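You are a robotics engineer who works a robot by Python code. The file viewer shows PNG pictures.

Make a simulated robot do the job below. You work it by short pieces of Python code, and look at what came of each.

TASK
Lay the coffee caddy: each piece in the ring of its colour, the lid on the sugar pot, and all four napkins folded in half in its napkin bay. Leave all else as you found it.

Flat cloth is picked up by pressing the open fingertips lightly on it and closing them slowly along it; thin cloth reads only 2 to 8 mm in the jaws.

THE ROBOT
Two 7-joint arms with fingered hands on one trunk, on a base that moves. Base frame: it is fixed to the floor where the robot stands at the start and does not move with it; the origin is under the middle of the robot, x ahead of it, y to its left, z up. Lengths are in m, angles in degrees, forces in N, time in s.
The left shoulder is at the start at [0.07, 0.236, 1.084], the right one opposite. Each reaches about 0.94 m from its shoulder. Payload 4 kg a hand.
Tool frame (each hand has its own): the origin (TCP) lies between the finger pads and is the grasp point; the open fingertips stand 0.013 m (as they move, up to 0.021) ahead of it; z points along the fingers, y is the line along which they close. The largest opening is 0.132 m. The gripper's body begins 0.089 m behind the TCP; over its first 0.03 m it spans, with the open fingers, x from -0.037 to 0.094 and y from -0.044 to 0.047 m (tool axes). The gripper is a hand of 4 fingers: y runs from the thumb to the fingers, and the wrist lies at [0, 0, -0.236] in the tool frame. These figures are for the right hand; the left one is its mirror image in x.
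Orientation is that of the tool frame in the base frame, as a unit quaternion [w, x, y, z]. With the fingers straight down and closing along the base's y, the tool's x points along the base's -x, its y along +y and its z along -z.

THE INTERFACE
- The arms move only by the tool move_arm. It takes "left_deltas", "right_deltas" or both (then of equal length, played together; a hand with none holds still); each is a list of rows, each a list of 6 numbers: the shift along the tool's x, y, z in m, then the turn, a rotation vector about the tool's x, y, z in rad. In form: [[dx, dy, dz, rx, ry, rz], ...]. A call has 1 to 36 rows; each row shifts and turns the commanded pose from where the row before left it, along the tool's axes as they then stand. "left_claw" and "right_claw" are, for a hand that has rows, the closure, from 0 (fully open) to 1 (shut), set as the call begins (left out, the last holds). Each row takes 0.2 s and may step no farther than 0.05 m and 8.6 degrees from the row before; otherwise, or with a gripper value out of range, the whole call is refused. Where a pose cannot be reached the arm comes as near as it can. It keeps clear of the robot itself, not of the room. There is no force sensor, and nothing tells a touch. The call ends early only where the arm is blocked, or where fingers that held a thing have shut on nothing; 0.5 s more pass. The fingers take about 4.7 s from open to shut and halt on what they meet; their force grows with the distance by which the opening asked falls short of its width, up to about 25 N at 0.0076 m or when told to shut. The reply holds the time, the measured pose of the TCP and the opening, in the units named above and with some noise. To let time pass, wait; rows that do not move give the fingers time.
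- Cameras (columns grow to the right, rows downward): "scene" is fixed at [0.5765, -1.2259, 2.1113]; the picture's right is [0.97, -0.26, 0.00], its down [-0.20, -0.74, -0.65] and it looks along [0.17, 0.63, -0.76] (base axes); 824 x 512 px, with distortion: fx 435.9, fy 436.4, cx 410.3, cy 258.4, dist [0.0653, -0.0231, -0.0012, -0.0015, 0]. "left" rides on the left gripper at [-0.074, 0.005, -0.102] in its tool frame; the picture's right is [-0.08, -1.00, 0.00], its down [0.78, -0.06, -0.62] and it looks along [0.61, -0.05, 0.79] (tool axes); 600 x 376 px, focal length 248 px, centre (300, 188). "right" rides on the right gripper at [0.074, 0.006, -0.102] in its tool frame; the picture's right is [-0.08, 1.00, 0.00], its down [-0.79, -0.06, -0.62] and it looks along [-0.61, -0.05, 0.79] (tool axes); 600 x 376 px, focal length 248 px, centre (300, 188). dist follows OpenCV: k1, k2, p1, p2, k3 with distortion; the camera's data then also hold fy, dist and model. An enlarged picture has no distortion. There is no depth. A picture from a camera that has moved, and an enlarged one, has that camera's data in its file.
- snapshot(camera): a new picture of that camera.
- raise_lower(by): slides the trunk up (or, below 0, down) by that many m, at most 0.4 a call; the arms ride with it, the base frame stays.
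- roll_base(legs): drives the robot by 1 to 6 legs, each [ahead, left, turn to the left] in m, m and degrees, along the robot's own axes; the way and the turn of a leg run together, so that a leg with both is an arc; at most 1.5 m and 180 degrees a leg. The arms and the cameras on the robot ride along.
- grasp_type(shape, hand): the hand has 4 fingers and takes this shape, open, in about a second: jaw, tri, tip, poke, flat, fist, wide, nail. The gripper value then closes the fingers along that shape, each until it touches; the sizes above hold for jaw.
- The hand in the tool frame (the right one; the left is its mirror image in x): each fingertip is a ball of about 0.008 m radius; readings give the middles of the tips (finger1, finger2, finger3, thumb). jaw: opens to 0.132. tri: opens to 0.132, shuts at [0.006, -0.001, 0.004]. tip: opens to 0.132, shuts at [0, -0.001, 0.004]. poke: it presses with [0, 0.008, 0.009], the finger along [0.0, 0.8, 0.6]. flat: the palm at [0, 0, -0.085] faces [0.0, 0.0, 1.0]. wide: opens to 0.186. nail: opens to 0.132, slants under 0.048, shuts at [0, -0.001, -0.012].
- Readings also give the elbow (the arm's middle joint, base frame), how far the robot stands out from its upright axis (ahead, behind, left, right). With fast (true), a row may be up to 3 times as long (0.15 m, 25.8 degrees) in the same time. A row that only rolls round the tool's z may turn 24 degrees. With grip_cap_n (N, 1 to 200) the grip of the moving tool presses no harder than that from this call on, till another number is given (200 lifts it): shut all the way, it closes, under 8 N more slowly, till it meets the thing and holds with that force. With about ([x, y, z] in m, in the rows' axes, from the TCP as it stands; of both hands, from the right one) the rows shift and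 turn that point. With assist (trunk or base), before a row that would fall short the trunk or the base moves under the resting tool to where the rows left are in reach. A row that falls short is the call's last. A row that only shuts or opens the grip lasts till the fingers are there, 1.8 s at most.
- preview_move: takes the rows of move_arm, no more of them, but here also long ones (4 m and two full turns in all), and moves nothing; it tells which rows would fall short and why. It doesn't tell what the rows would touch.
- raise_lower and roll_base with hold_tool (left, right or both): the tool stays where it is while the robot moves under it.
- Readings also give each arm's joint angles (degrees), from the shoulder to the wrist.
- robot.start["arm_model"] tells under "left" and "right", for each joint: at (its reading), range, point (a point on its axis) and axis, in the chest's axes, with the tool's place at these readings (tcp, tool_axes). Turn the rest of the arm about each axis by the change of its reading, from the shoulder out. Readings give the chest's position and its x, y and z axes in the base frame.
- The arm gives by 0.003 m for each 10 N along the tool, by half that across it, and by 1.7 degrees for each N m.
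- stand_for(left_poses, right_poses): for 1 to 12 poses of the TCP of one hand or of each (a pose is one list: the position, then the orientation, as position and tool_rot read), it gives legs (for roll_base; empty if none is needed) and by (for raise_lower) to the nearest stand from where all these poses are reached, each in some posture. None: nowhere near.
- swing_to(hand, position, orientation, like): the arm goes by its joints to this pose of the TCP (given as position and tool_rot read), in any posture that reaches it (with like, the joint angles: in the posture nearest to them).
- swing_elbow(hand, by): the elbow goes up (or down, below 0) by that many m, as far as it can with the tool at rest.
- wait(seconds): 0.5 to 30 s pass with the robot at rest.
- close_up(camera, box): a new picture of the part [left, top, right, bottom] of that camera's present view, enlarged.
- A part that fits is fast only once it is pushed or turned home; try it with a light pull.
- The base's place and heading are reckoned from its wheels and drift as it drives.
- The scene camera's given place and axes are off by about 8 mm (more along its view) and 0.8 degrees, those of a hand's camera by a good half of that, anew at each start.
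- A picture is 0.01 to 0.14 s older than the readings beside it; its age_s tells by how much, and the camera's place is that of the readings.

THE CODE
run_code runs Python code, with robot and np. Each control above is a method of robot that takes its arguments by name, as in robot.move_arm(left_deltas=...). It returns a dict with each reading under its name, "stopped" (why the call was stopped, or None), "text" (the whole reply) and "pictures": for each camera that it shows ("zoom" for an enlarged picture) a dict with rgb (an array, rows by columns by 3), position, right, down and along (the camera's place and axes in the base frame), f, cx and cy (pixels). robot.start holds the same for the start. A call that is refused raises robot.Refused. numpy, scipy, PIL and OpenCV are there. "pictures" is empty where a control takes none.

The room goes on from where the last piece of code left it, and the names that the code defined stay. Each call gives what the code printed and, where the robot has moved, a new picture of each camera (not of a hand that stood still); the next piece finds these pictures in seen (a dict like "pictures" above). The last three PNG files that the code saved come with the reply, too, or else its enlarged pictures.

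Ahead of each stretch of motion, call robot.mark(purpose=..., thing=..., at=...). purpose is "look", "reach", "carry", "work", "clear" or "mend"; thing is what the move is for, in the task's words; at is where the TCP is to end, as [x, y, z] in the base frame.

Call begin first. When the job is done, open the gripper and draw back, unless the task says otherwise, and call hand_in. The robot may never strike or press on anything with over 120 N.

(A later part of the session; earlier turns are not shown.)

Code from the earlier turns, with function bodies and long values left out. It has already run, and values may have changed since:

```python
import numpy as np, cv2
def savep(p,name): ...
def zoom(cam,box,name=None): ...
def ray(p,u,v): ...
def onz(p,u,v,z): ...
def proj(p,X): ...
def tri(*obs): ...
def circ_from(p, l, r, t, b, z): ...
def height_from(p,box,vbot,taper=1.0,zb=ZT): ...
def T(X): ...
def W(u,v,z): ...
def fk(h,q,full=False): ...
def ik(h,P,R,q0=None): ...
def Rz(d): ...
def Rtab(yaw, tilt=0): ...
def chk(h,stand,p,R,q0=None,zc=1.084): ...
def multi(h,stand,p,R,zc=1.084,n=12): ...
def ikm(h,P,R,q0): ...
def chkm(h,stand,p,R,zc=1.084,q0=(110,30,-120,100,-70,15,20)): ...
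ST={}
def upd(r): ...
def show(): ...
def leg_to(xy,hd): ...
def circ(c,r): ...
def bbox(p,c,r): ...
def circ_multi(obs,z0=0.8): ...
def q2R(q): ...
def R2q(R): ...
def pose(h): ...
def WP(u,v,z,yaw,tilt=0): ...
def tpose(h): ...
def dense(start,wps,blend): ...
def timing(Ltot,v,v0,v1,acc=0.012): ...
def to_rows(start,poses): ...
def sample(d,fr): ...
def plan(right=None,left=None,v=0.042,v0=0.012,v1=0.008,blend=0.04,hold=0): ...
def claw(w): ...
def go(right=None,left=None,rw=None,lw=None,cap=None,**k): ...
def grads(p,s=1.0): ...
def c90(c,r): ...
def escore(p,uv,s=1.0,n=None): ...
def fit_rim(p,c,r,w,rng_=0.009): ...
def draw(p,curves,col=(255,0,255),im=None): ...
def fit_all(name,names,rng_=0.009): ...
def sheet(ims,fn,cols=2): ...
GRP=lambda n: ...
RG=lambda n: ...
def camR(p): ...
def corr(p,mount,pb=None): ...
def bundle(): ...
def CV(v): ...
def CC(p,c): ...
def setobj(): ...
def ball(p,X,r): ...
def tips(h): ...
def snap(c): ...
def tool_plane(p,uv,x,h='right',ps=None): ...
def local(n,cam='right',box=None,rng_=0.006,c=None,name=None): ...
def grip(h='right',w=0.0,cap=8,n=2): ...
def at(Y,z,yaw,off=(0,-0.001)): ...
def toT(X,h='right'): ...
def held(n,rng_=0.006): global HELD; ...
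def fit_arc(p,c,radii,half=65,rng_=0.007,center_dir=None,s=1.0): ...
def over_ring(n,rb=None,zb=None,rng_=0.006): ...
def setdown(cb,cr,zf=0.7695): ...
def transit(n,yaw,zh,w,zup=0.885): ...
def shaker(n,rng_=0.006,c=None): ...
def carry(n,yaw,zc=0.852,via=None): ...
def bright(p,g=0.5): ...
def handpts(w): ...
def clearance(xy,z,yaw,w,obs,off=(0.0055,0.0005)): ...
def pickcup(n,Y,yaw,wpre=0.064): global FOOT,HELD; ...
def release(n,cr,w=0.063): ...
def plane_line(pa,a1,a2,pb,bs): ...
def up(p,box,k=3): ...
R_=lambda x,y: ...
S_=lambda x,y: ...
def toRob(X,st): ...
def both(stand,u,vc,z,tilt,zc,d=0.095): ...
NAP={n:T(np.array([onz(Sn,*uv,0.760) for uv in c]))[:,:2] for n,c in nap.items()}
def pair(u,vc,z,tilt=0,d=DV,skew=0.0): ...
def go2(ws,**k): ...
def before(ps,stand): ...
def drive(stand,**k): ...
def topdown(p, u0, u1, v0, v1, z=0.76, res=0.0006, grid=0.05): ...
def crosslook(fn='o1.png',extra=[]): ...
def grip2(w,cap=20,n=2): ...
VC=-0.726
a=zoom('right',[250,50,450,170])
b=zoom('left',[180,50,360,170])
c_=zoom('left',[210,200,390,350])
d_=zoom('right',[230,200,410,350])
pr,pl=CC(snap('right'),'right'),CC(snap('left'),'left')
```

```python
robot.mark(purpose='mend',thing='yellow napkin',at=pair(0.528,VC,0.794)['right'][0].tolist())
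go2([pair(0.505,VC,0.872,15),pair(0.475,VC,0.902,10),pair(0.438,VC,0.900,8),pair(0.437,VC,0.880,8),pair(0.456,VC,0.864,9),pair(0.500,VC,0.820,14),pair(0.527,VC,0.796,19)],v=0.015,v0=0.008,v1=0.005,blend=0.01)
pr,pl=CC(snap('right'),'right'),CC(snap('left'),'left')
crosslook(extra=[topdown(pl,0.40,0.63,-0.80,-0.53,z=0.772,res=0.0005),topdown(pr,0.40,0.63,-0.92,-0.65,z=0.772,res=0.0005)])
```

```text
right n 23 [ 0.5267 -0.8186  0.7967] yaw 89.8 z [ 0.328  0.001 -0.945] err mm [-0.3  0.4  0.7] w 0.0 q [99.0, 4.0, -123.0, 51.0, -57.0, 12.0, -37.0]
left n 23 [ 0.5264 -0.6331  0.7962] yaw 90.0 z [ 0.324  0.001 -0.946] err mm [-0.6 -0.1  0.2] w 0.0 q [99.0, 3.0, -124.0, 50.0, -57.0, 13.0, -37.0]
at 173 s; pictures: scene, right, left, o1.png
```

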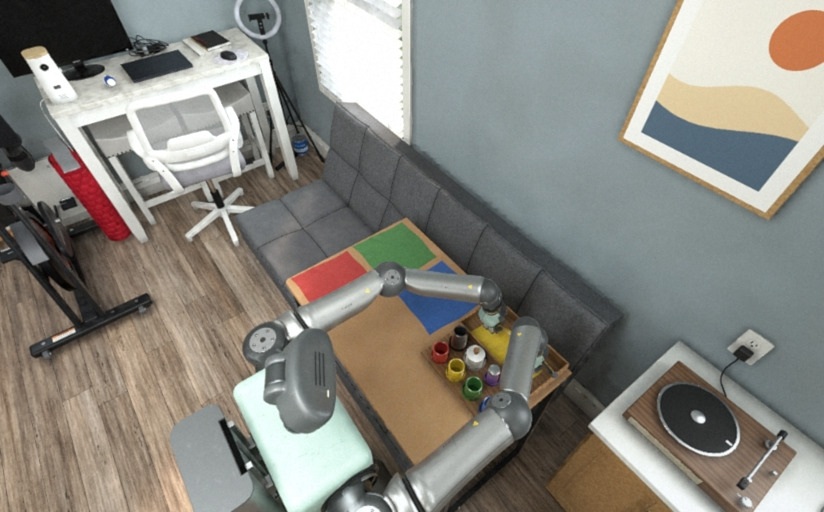

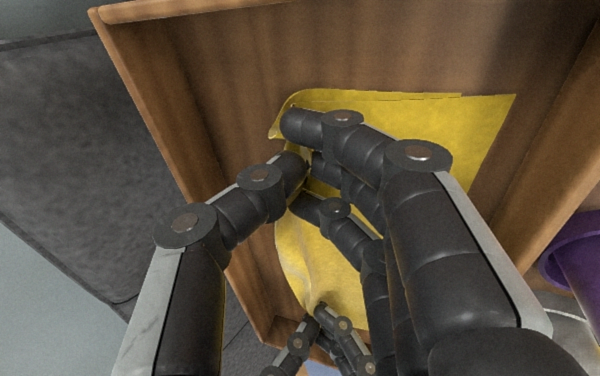

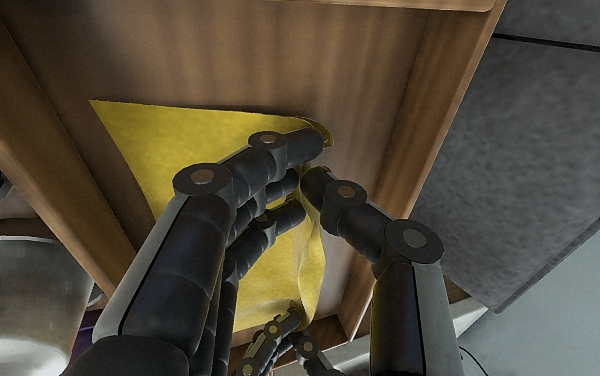

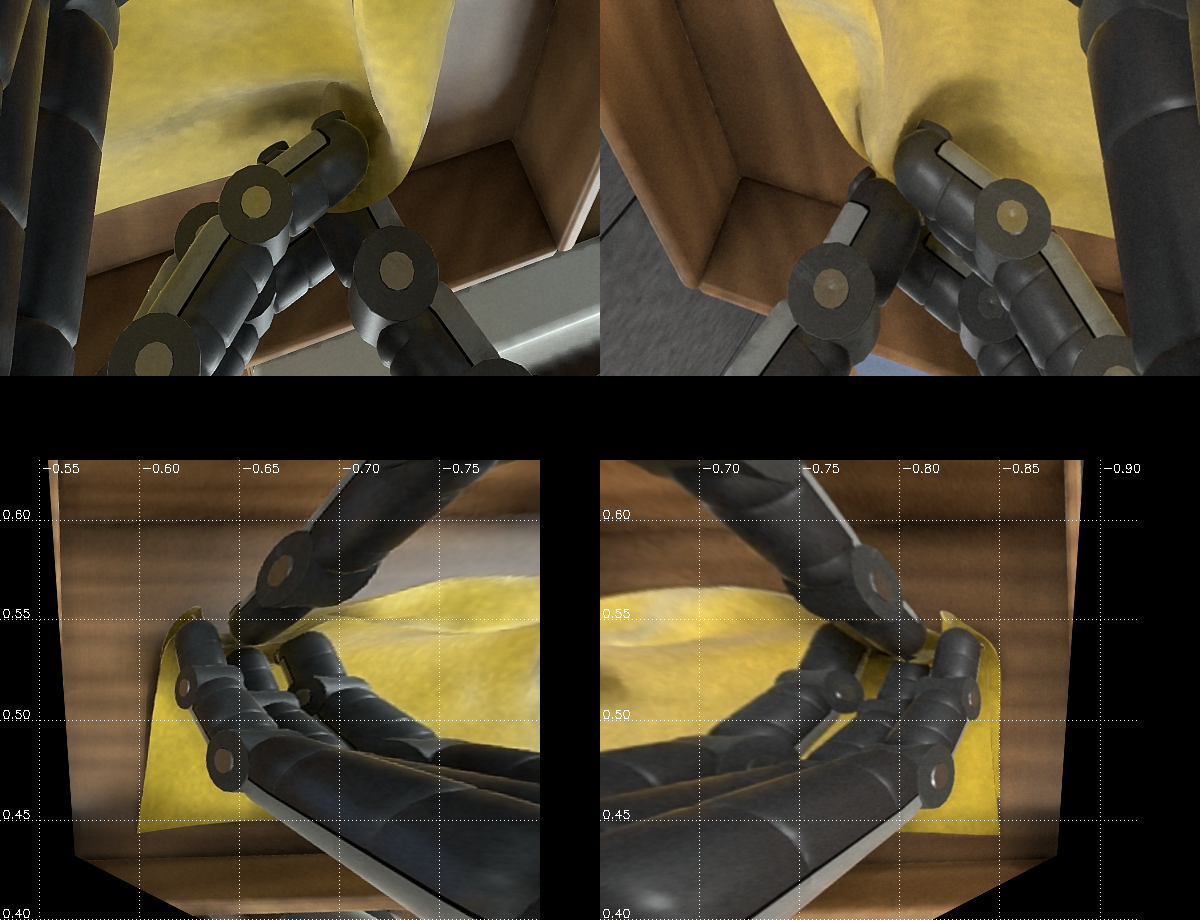

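```python
def letgo(u,vc,z,tilt,zend=0.90,w=0.045):
    rows={}
    seq=[(u,z+0.001),(u+0.001,z+0.002),(u+0.003,z+0.003),(u+0.007,z+0.004),(u+0.012,z+0.006),(u+0.017,z+0.010),(u+0.021,z+0.018),(u+0.022,z+0.032)]
    ws=[pair(a,vc,b,tilt) for a,b in seq]
    n=4
    for i in range(1,n+1):
        s=[0.22,0.52,0.82,1.0][i-1]; ws.append(pair(u+0.022-s*0.03,vc,z+0.032+s*(zend-z-0.032),tilt-s*(tilt-14)))
    a={h+'_deltas':to_rows(pose(h),[w_[h] for w_ in ws]) for h in('left','right')}
    r=upd(robot.move_arm(**a,left_claw=claw(w),right_claw=claw(w),grip_cap_n=10))
    print(tpose('left'),tpose('right'),ST['left_width'],ST['right_width'],ST['t'])
def baylook(z=0.773):
    pr,pl=CC(snap('right'),'right'),CC(snap('left'),'left')
    zs=zoom('scene',[455,290,580,405]); ps=CC(zs,'scene')
    sheet([topdown(pl,0.40,0.63,-0.90,-0.54,z=z,res=0.0005),topdown(pr,0.40,0.63,-0.90,-0.54,z=z,res=0.0005),zs['rgb']],'o1.png')
robot.mark(purpose='clear',thing='yellow napkin',at=pair(0.52,VC,0.89)['right'][0].tolist())
letgo(0.527,VC,0.796,19,0.89)
baylook()
```

```text
(array([ 0.5198, -0.6339,  0.8898]), 'yaw 90.1', 'z', array([ 0.24 ,  0.002, -0.971])) (array([ 0.5198, -0.8191,  0.8898]), 'yaw 90.1', 'z', array([ 0.239,  0.004, -0.971])) 0.0429 0.0449 176.3
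at 176 s; pictures: scene, right, left, o1.png
```

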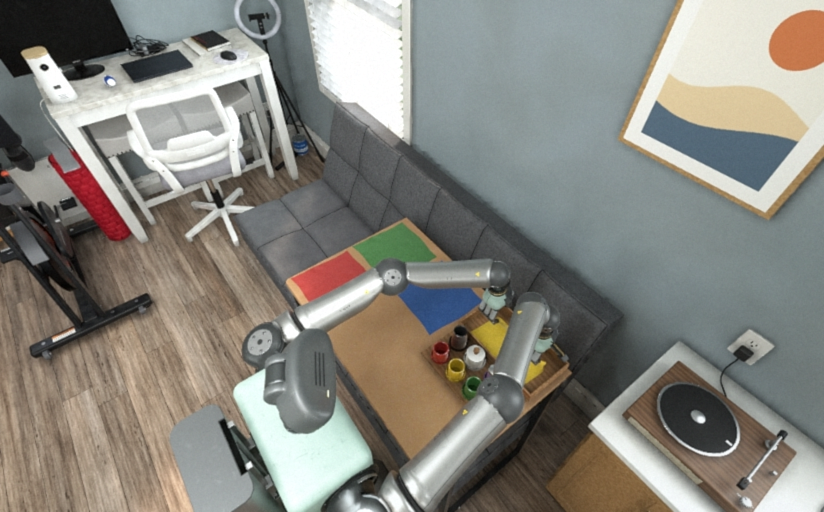

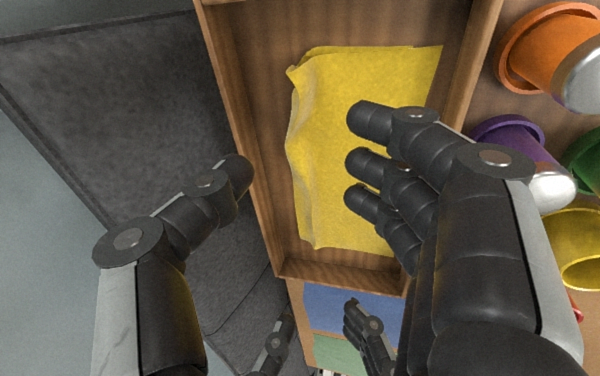

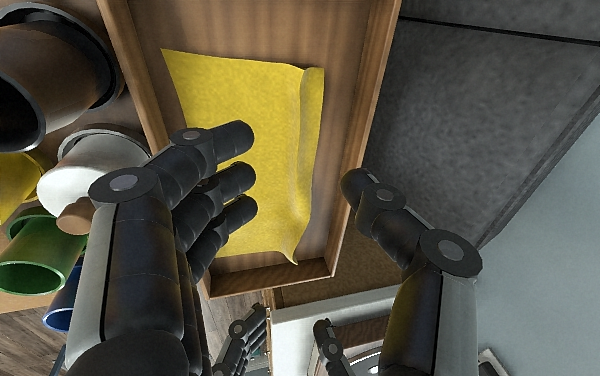

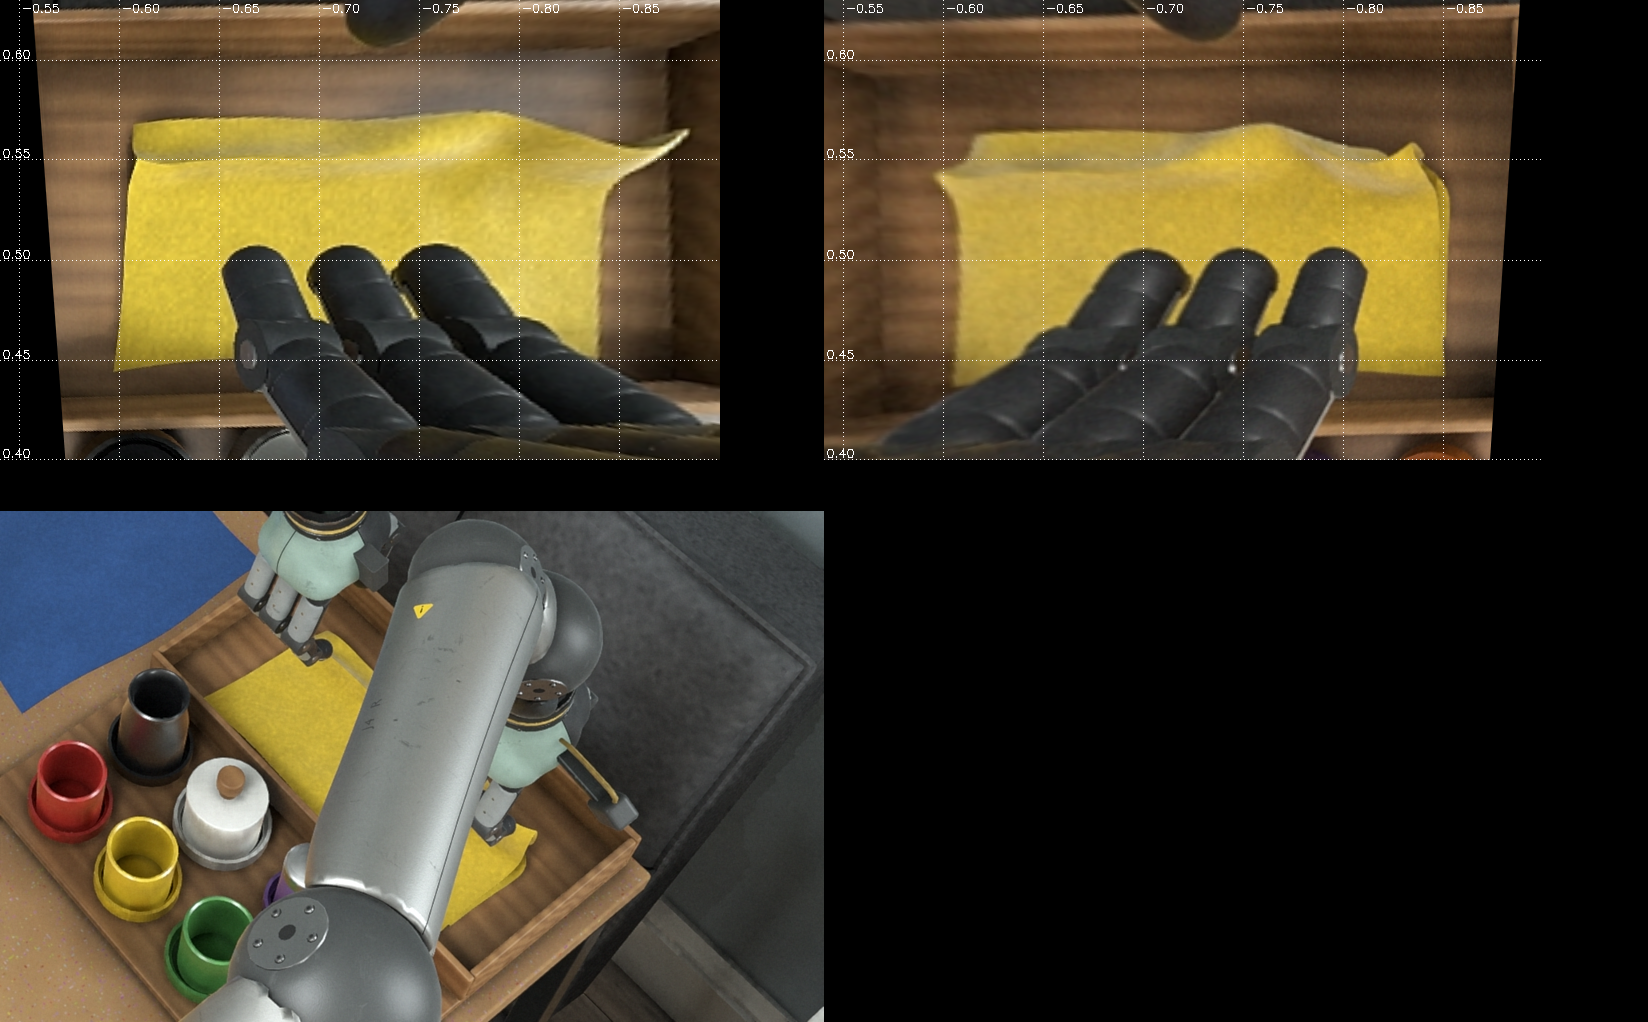

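```python
a=zoom('right',[270,30,450,140]); b=zoom('left',[235,195,345,280]); c_=zoom('left',[230,40,350,130]); d_=zoom('right',[270,180,380,270]); e_=zoom('scene',[515,350,560,395]); f_=zoom('scene',[470,300,515,345])
sheet([a['rgb'],b['rgb'],c_['rgb'],d_['rgb'],e_['rgb'],f_['rgb']],'o1.png')
pr,pl=CC(seen['right'],'right'),CC(seen['left'],'left')
for a_,b_ in [((286,71),(297,264)),((315,249),(304,69)),((299,237),(324,68))]:
    X,e=tri((pr,*a_),(pl,*b_)); print(T(X),e)
```

```text
[ 0.5527 -0.8416  0.799 ] [0.0023, 0.0023]
[ 0.5446 -0.6058  0.7803] [0.0038, 0.0038]
[ 0.5691 -0.608   0.7648] [0.0017, 0.0017]
at 176 s; pictures: o1.png
```

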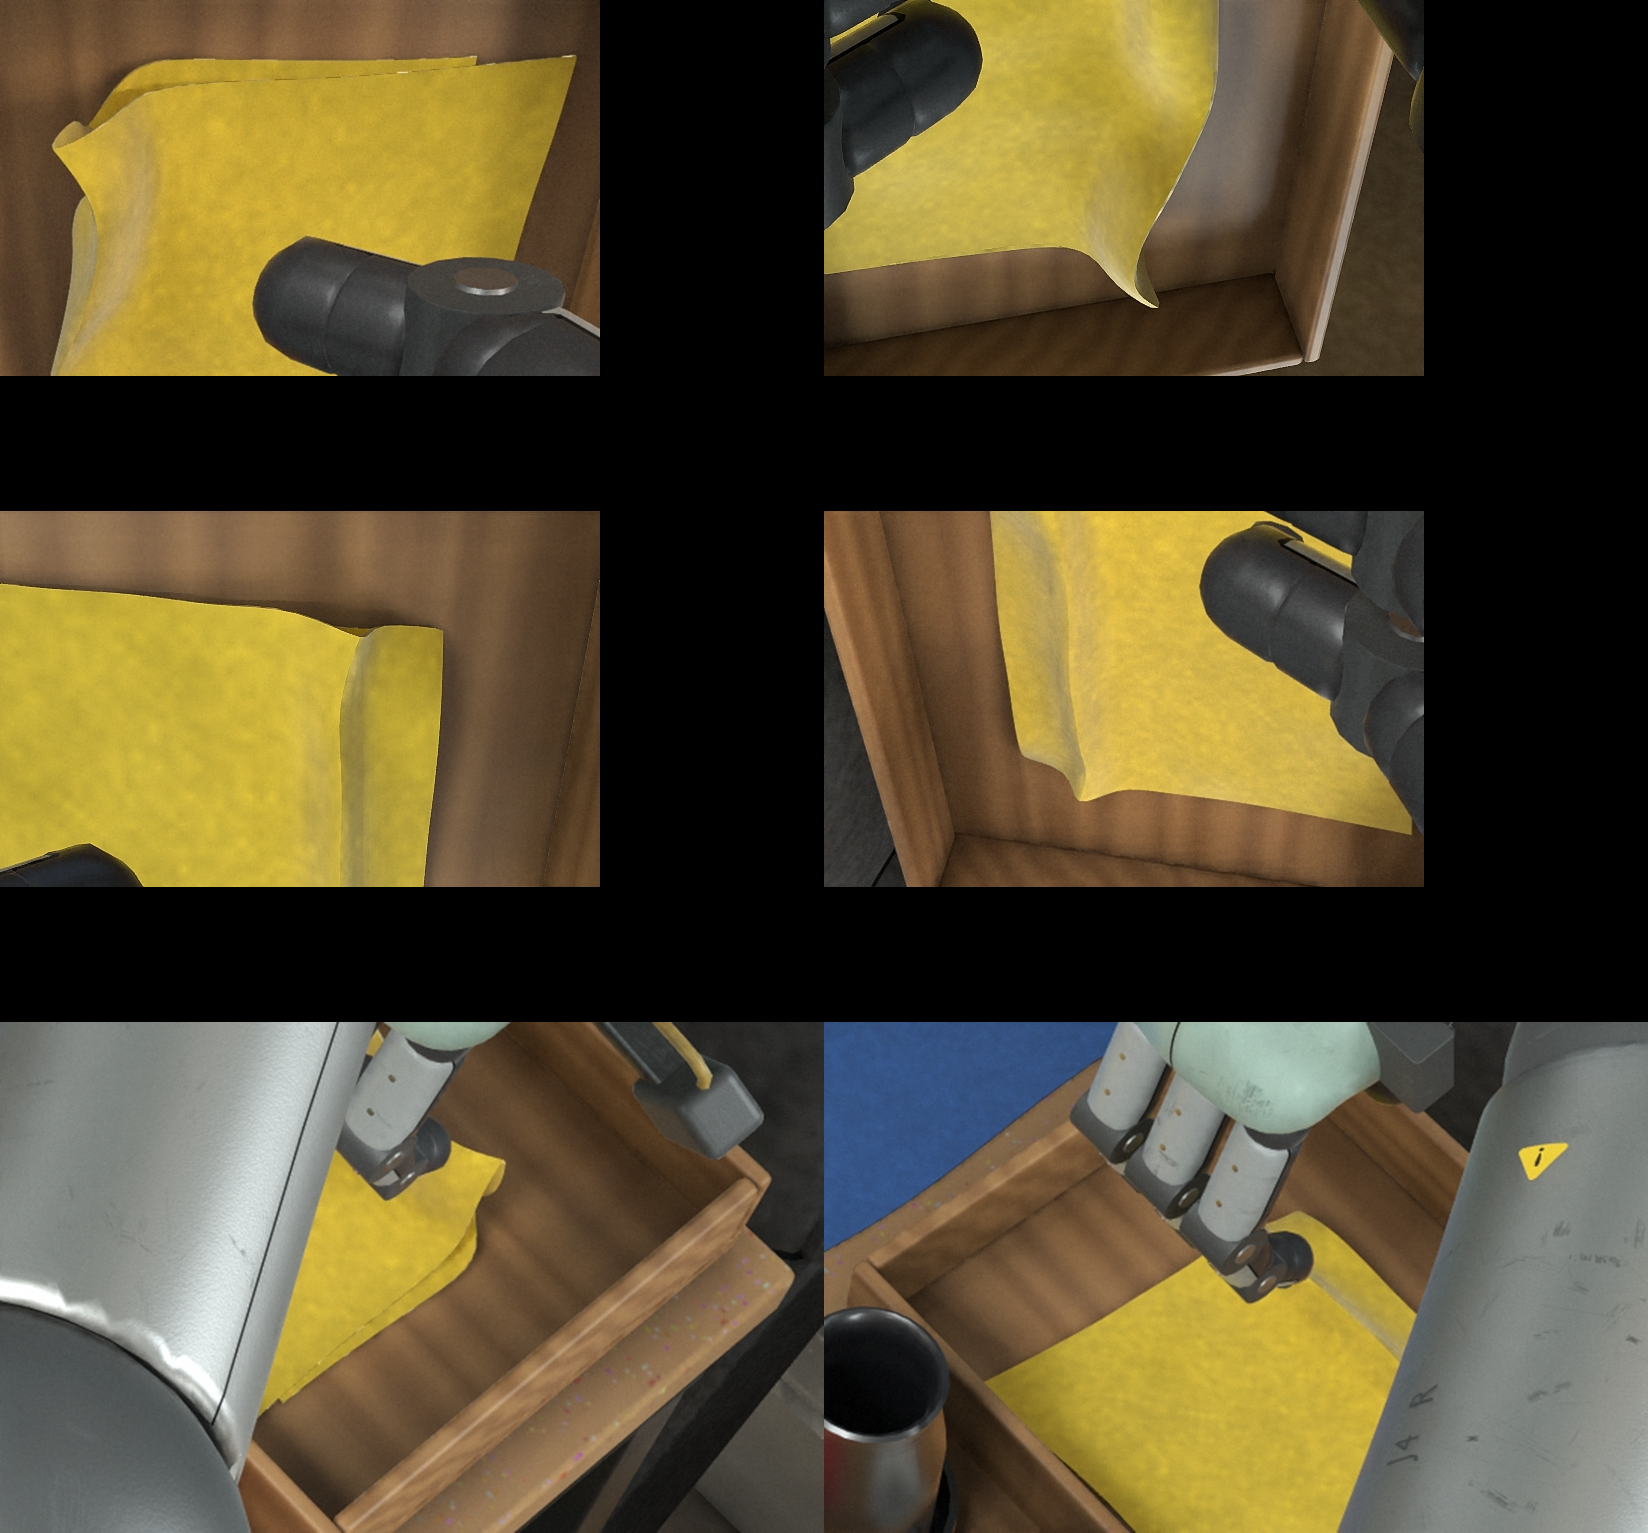

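```python
c=NAP['blue'].mean(0); print(c)
robot.mark(purpose='reach',thing='blue napkin',at=pair(c[0],c[1],0.771)['right'][0].tolist())
drive((-0.236,-0.402,0))
print(tpose('left'),tpose('right'))
def corners(n,z=0.761):
    """napkin corners near each hand, by colour, from the hand cameras"""
    out={}; ims=[]
    for h,idx in(('left',(0,1)),('right',(3,2))):
        p=CC(snap(h),h); c=NAP[n].mean(0); u0,u1,v0,v1=c[0]-0.16,c[0]+0.16,c[1]-0.16,c[1]+0.16; res=0.0005
        im=topdown(p,u0,u1,v0,v1,z=z,res=res,grid=0); f=cv2.GaussianBlur(im,(0,0),1.5).astype(float)+1; ch=f/f.sum(2,keepdims=True)
        for i in idx:
            q=NAP[n][i]; inside=q+(c-q)*0.2; ref=np.median(ch[int((u1-inside[0])/res)-8:int((u1-inside[0])/res)+8,int((v1-inside[1])/res)-8:int((v1-inside[1])/res)+8].reshape(-1,3),0)
            m=(np.linalg.norm(ch-ref,axis=2)<0.075).astype(np.uint8); m=cv2.morphologyEx(m,cv2.MORPH_OPEN,np.ones((3,3)))
            ys,xs=np.nonzero(m); uu=u1-ys*res; vv=v1-xs*res; k=(abs(uu-q[0])<0.025)&(abs(vv-q[1])<0.02)
            sg=np.sign(q-c)
            if k.sum()<20: print('corner',i,'not seen'); continue
            j=np.argmax(np.where(k,uu*sg[0]+vv*sg[1],-9)); out[i]=np.array([uu[j],vv[j]]); cv2.circle(im,(xs[j],ys[j]),6,(255,0,255),1)
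        ims.append(im)
    sheet(ims,'o1.png'); print({i:(o.round(4).tolist(),((o-NAP[n][i])*1000).round(1).tolist()) for i,o in out.items()}); return out
CO=corners('blue')
```

```text
[ 0.4449 -0.404 ]
base [-0.2337 -0.3866] hd -0.1 t 179.0 w 0.0429 0.0449
(array([ 0.5268, -0.3012,  0.8899]), 'yaw 89.5', 'z', array([ 0.241, -0.003, -0.971])) (array([ 0.5241, -0.4866,  0.8903]), 'yaw 89.6', 'z', array([ 0.239, -0.001, -0.971]))
corner 3 not seen
{0: ([0.3439, -0.2775], [24.8, 1.9]), 1: ([0.5749, -0.2665], [4.5, 16.5]), 2: ([0.5714, -0.516], [1.3, 12.7])}
at 179 s; pictures: scene, right, left, o1.png
```

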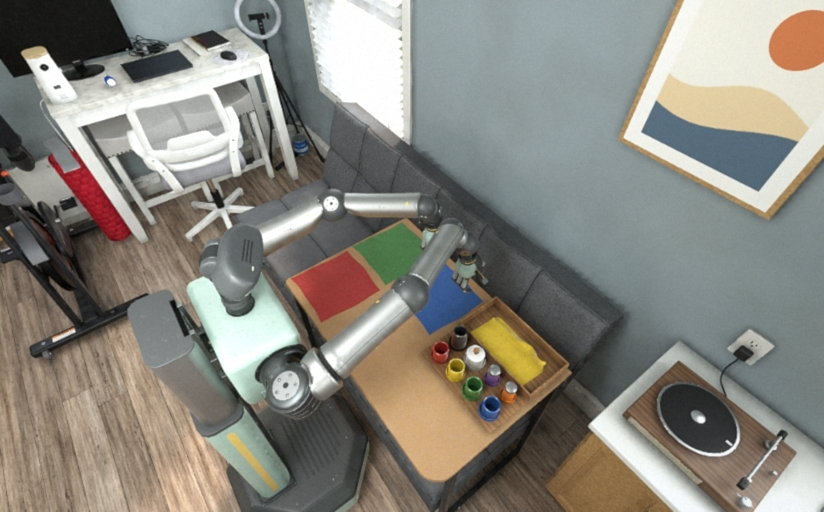

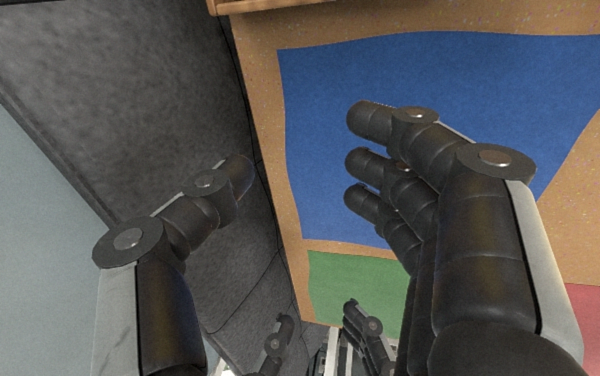

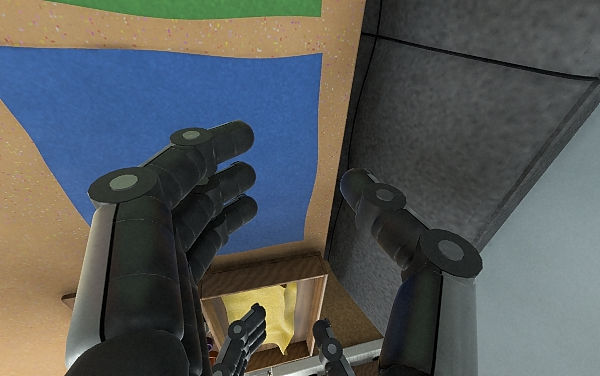

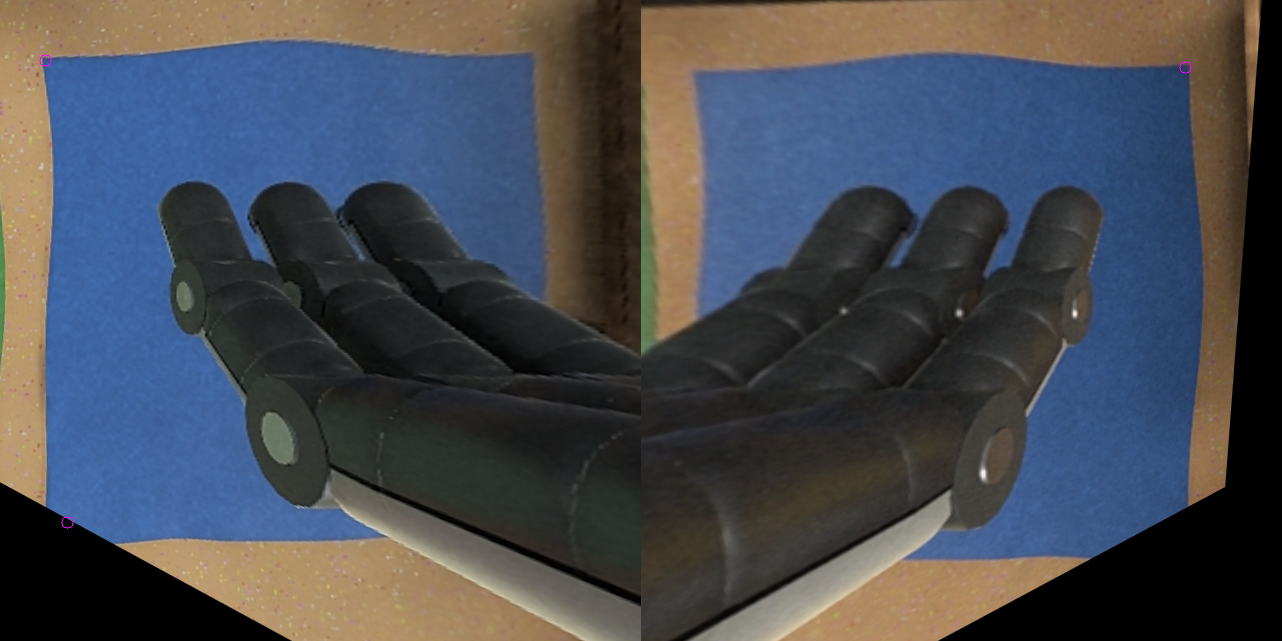

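```python
def pinch(n,ul,ur,vc,z=0.7712,cap=6):
    u=(ul+ur)/2; sk=(ul-ur)/2
    robot.mark(purpose='reach',thing=n+' napkin',at=pair(u,vc,z,skew=sk)['right'][0].tolist())
    go2([pair(u,vc,0.805,skew=sk),pair(u,vc,z,skew=sk)],v=0.028,v1=0.003,blend=0.015)
    print('press',[round((ST[h+'_position'][2]-z)*1000,1) for h in('left','right')])
    return u,sk
u,sk=pinch('blue',0.444,0.441,-0.3915)
crosslook()
```

```text
right n 8 [ 0.4408 -0.4847  0.7725] yaw 89.9 z [ 0.003 -0.001 -1.   ] err mm [-0.2 -0.2  1.3] w 0.0449 q [99.0, 2.0, -125.0, 51.0, -67.0, 28.0, -39.0]
left n 8 [ 0.4435 -0.2985  0.7715] yaw 89.9 z [ 0.003  0.002 -1.   ] err mm [-0.5 -0.   0.3] w 0.0429 q [98.0, 2.0, -125.0, 50.0, -67.0, 28.0, -39.0]
press [0.3, 1.3]
at 181 s; pictures: scene, right, left, o1.png
```

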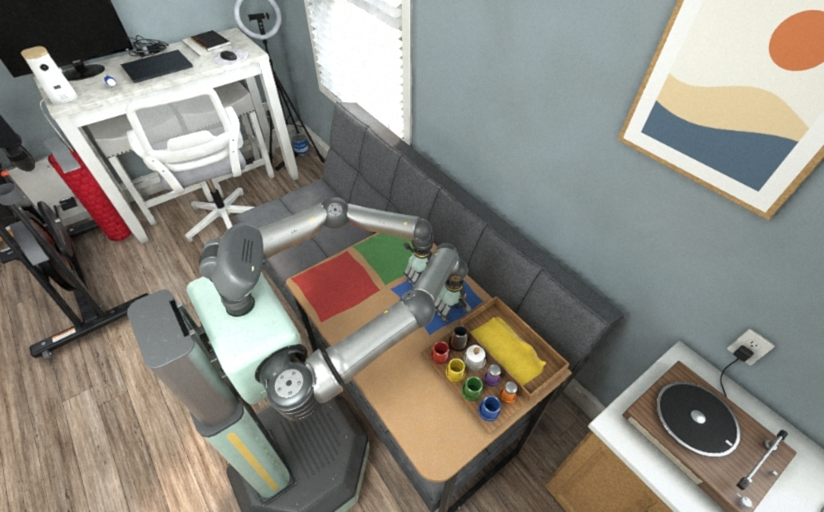

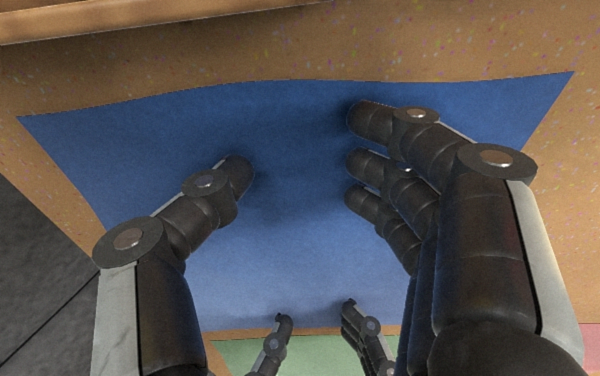

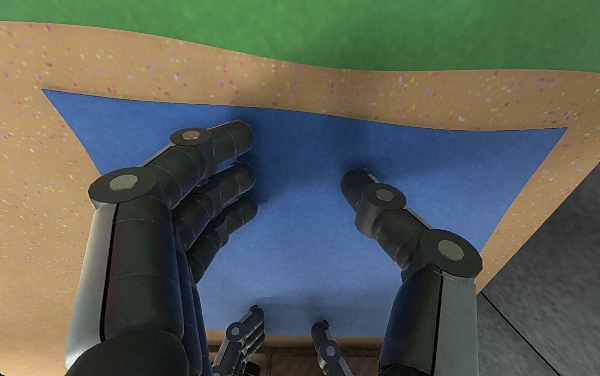

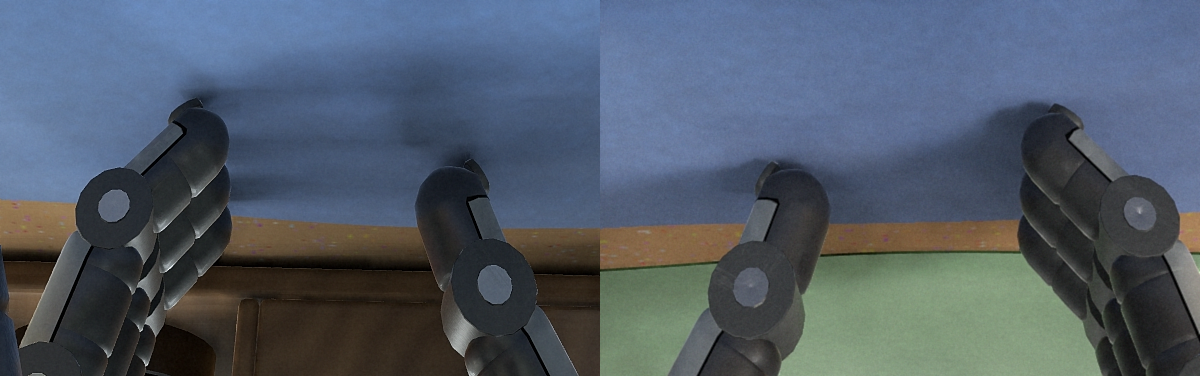

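```python
def close2(z,cap=6,want=0.002):
    a={}
    for h in('left','right'):
        dz=float(np.clip(want-(ST[h+'_position'][2]-z),0,0.002)); a[h+'_deltas']=[[0,0,dz,0,0,0],[0.]*6,[0.]*6]
    upd(robot.move_arm(**a,left_claw=1.0,right_claw=1.0,grip_cap_n=cap))
    for h in('left','right'): print(h,'w',ST[h+'_width'],ST[h+'_fingertips'],*tpose(h))
    print('t',ST['t'])
pr,pl=CC(seen['right'],'right'),CC(seen['left'],'left')
print('right cam',T(onz(pr,16,116,0.761)),T(onz(pr,574,71,0.761)),'left cam',T(onz(pl,41,89,0.761)),T(onz(pl,568,127,0.761)))
robot.mark(purpose='work',thing='blue napkin',at=pose('right')[0].tolist())
close2(0.7712)
crosslook()
```

```text
right cam [ 0.573 -0.518  0.761] [ 0.3204 -0.5182  0.761 ] left cam [ 0.3261 -0.2656  0.761 ] [ 0.5727 -0.2652  0.761 ]
left w 0.0183 [[-0.023, 0.0161, 0.0063], [0.0004, 0.0163, 0.0057], [0.0233, 0.0168, 0.0059], [0.0001, -0.0206, 0.004]] [ 0.4438 -0.2992  0.7717] yaw 89.9 z [ 0.005  0.003 -1.   ]
right w 0.025 [[0.0235, 0.0208, 0.0053], [-0.0002, 0.0202, 0.0043], [-0.0226, 0.0203, 0.0051], [0.0003, -0.0221, 0.0026]] [ 0.4403 -0.4848  0.7718] yaw 90.0 z [ 0.  0. -1.]
t 181.9
at 184 s; pictures: scene, right, left, o1.png
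```

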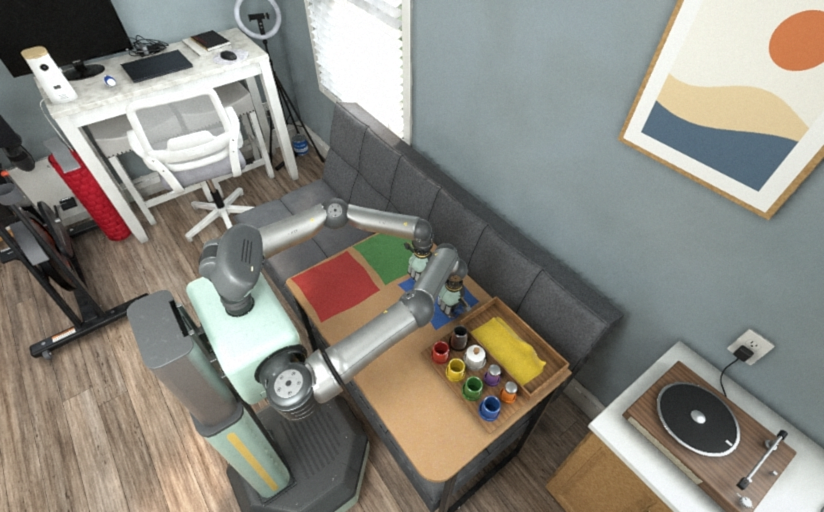

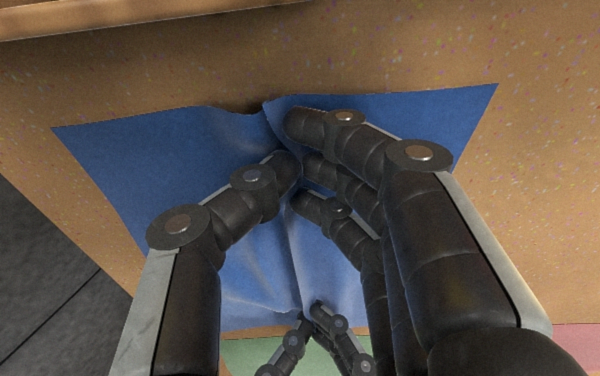

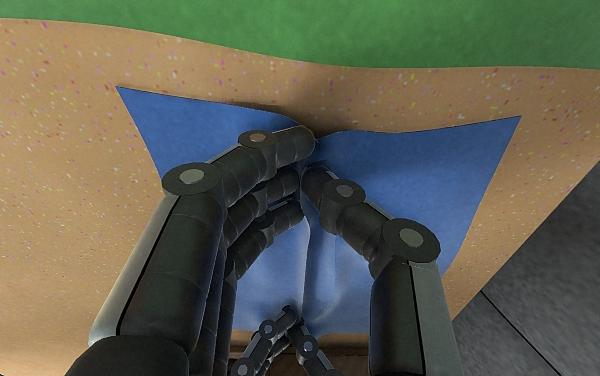

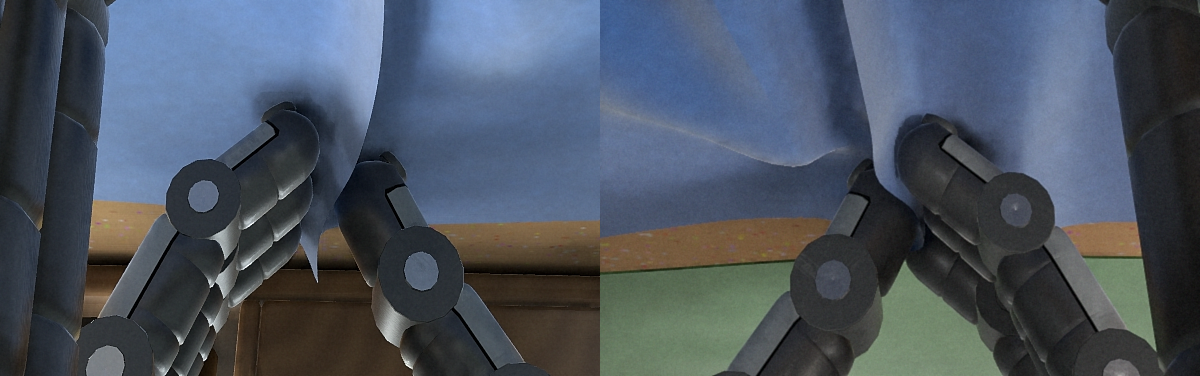

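```python
grip2(0.0,cap=6,n=1)
pr,pl=CC(snap('right'),'right'),CC(snap('left'),'left')
crosslook(extra=[pr['rgb'],pl['rgb']])
```

```text
left w 0.0 [[-0.0233, 0.0002, 0.0046], [-0.0001, 0.0059, 0.0054], [0.0235, 0.0019, 0.0055], [0.0007, -0.011, 0.0046]] [ 0.4438 -0.2996  0.7718] yaw 89.9 z [ 0.005  0.003 -1.   ]
right w 0.0 [[0.0226, 0.0006, 0.0037], [-0.0003, 0.008, 0.0054], [-0.0232, 0.0003, 0.0046], [-0.0002, -0.0095, 0.0036]] [ 0.4411 -0.4842  0.7719] yaw 90.0 z [ 0.003  0.002 -1.   ]
t 184.2
at 184 s; pictures: scene, o1.png
```

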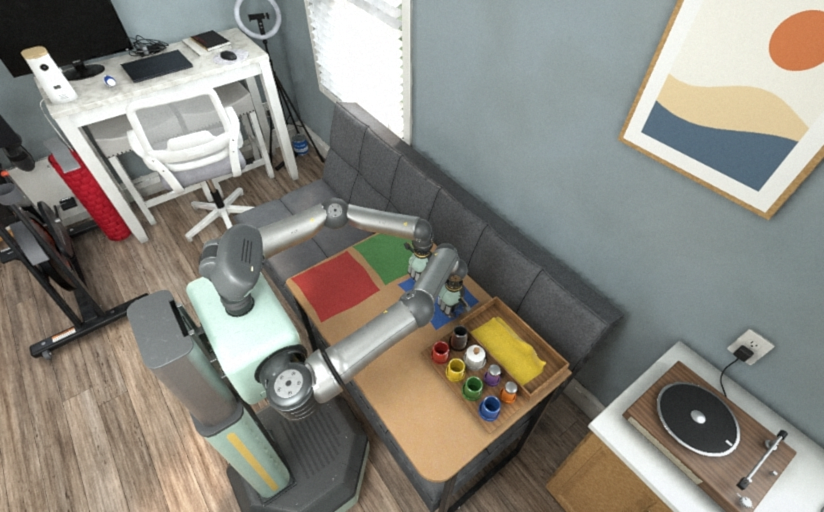

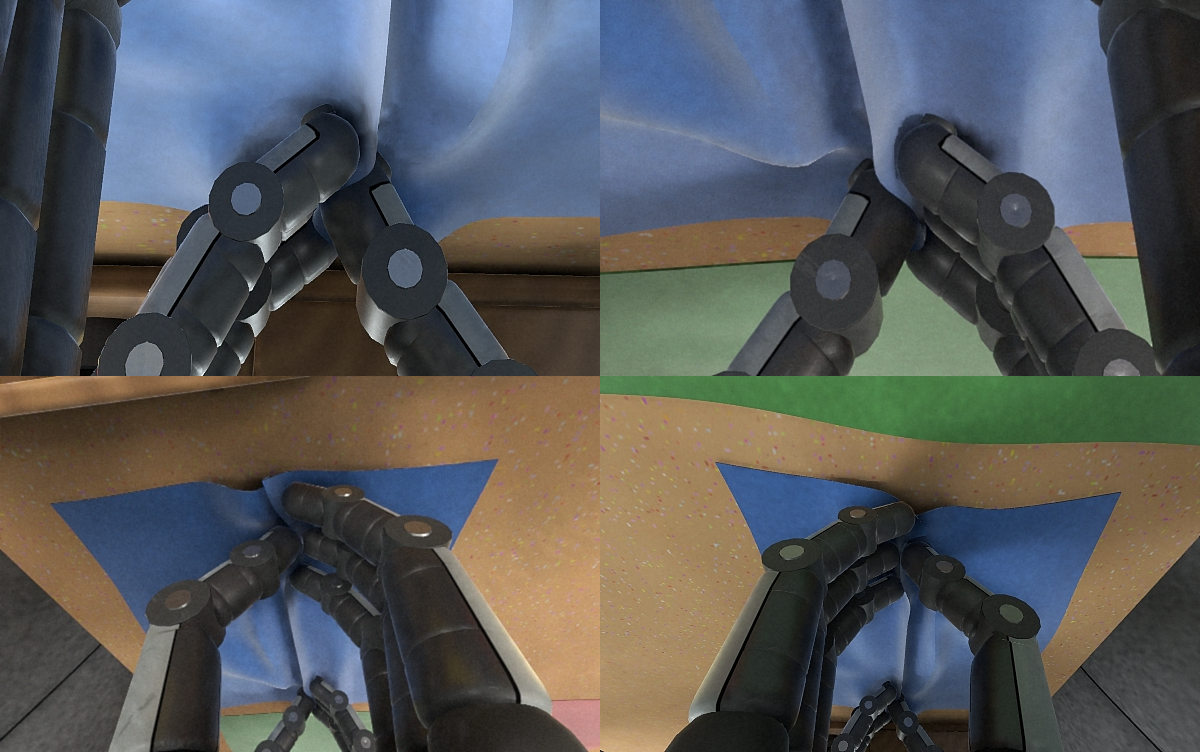

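```python
print('right cam',T(onz(pr,51,127,0.761)),T(onz(pr,498,83,0.761)),'left cam',T(onz(pl,116,86,0.761)),T(onz(pl,521,116,0.761)))
robot.mark(purpose='carry',thing='blue napkin',at=pair(0.53,-0.726,0.80)['right'][0].tolist())
go2([pair(u,-0.3915,0.86,2,skew=sk),pair(0.468,-0.3915,0.945,9)],v=0.025,v0=0.005,v1=0.008)
```

```text
right cam [ 0.5604 -0.5106  0.761 ] [ 0.3512 -0.5153  0.761 ] left cam [ 0.3606 -0.2628  0.761 ] [ 0.5471 -0.2628  0.761 ]
right n 10 [ 0.468  -0.4845  0.9434] yaw 90.2 z [ 0.154 -0.002 -0.988] err mm [-0.   0.  -1.6] w 0.0 q [115.0, 5.0, -120.0, 55.0, -75.0, 29.0, -40.0]
left n 10 [ 0.4684 -0.2976  0.9429] yaw 90.1 z [ 0.149  0.002 -0.989] err mm [ 0.4  0.9 -2.1] w 0.0 q [114.0, 4.0, -120.0, 55.0, -75.0, 29.0, -40.0]
at 187 s; pictures: scene, right, left
```

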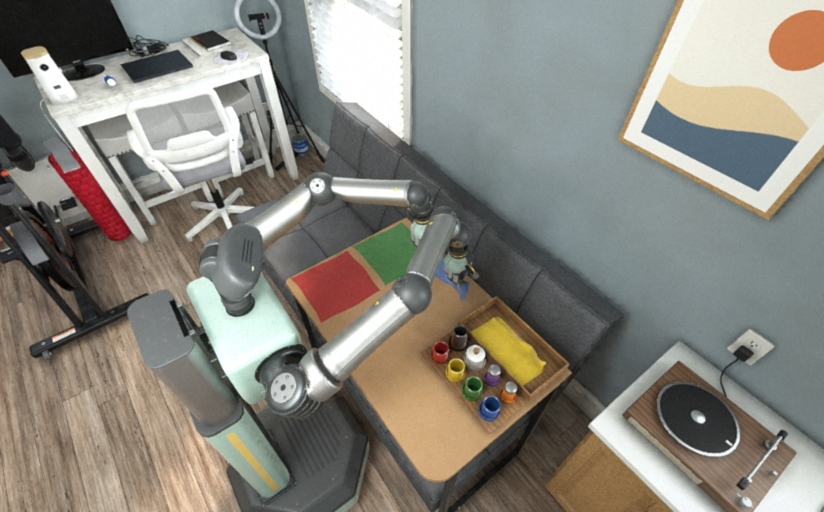

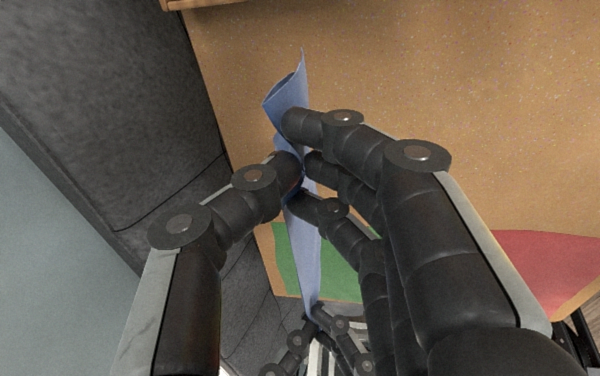

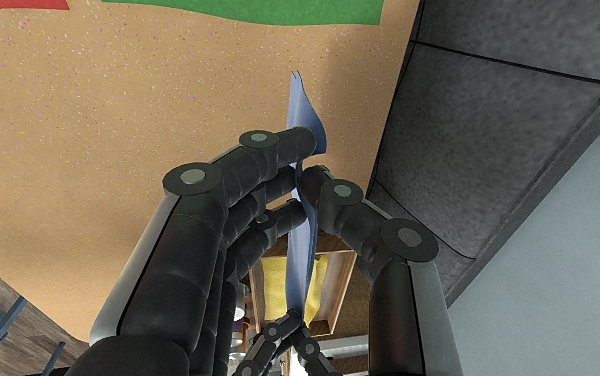

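```python
drive((-0.237,-0.706,0))
print(tpose('left'),tpose('right'))
def baycheck():
    pr,pl=CC(snap('right'),'right'),CC(snap('left'),'left')
    sheet([topdown(pl,0.33,0.63,-0.92,-0.53,z=0.801,res=0.0006,grid=0.05),topdown(pr,0.33,0.63,-0.92,-0.53,z=0.801,res=0.0006,grid=0.05),zoom('scene',[440,280,580,410],'s_hang')['rgb']],'o1.png')
    return pr,pl
pr,pl=baycheck()
```

```text
base [-0.2383 -0.7162] hd -0.1 t 190.0 w 0.0 0.0
(array([ 0.4636, -0.6248,  0.9427]), 'yaw 90.5', 'z', array([ 0.149,  0.002, -0.989])) (array([ 0.4643, -0.8118,  0.9438]), 'yaw 90.5', 'z', array([ 0.153,  0.   , -0.988]))
at 190 s; pictures: scene, right, left, s_hang.png, o1.png
```

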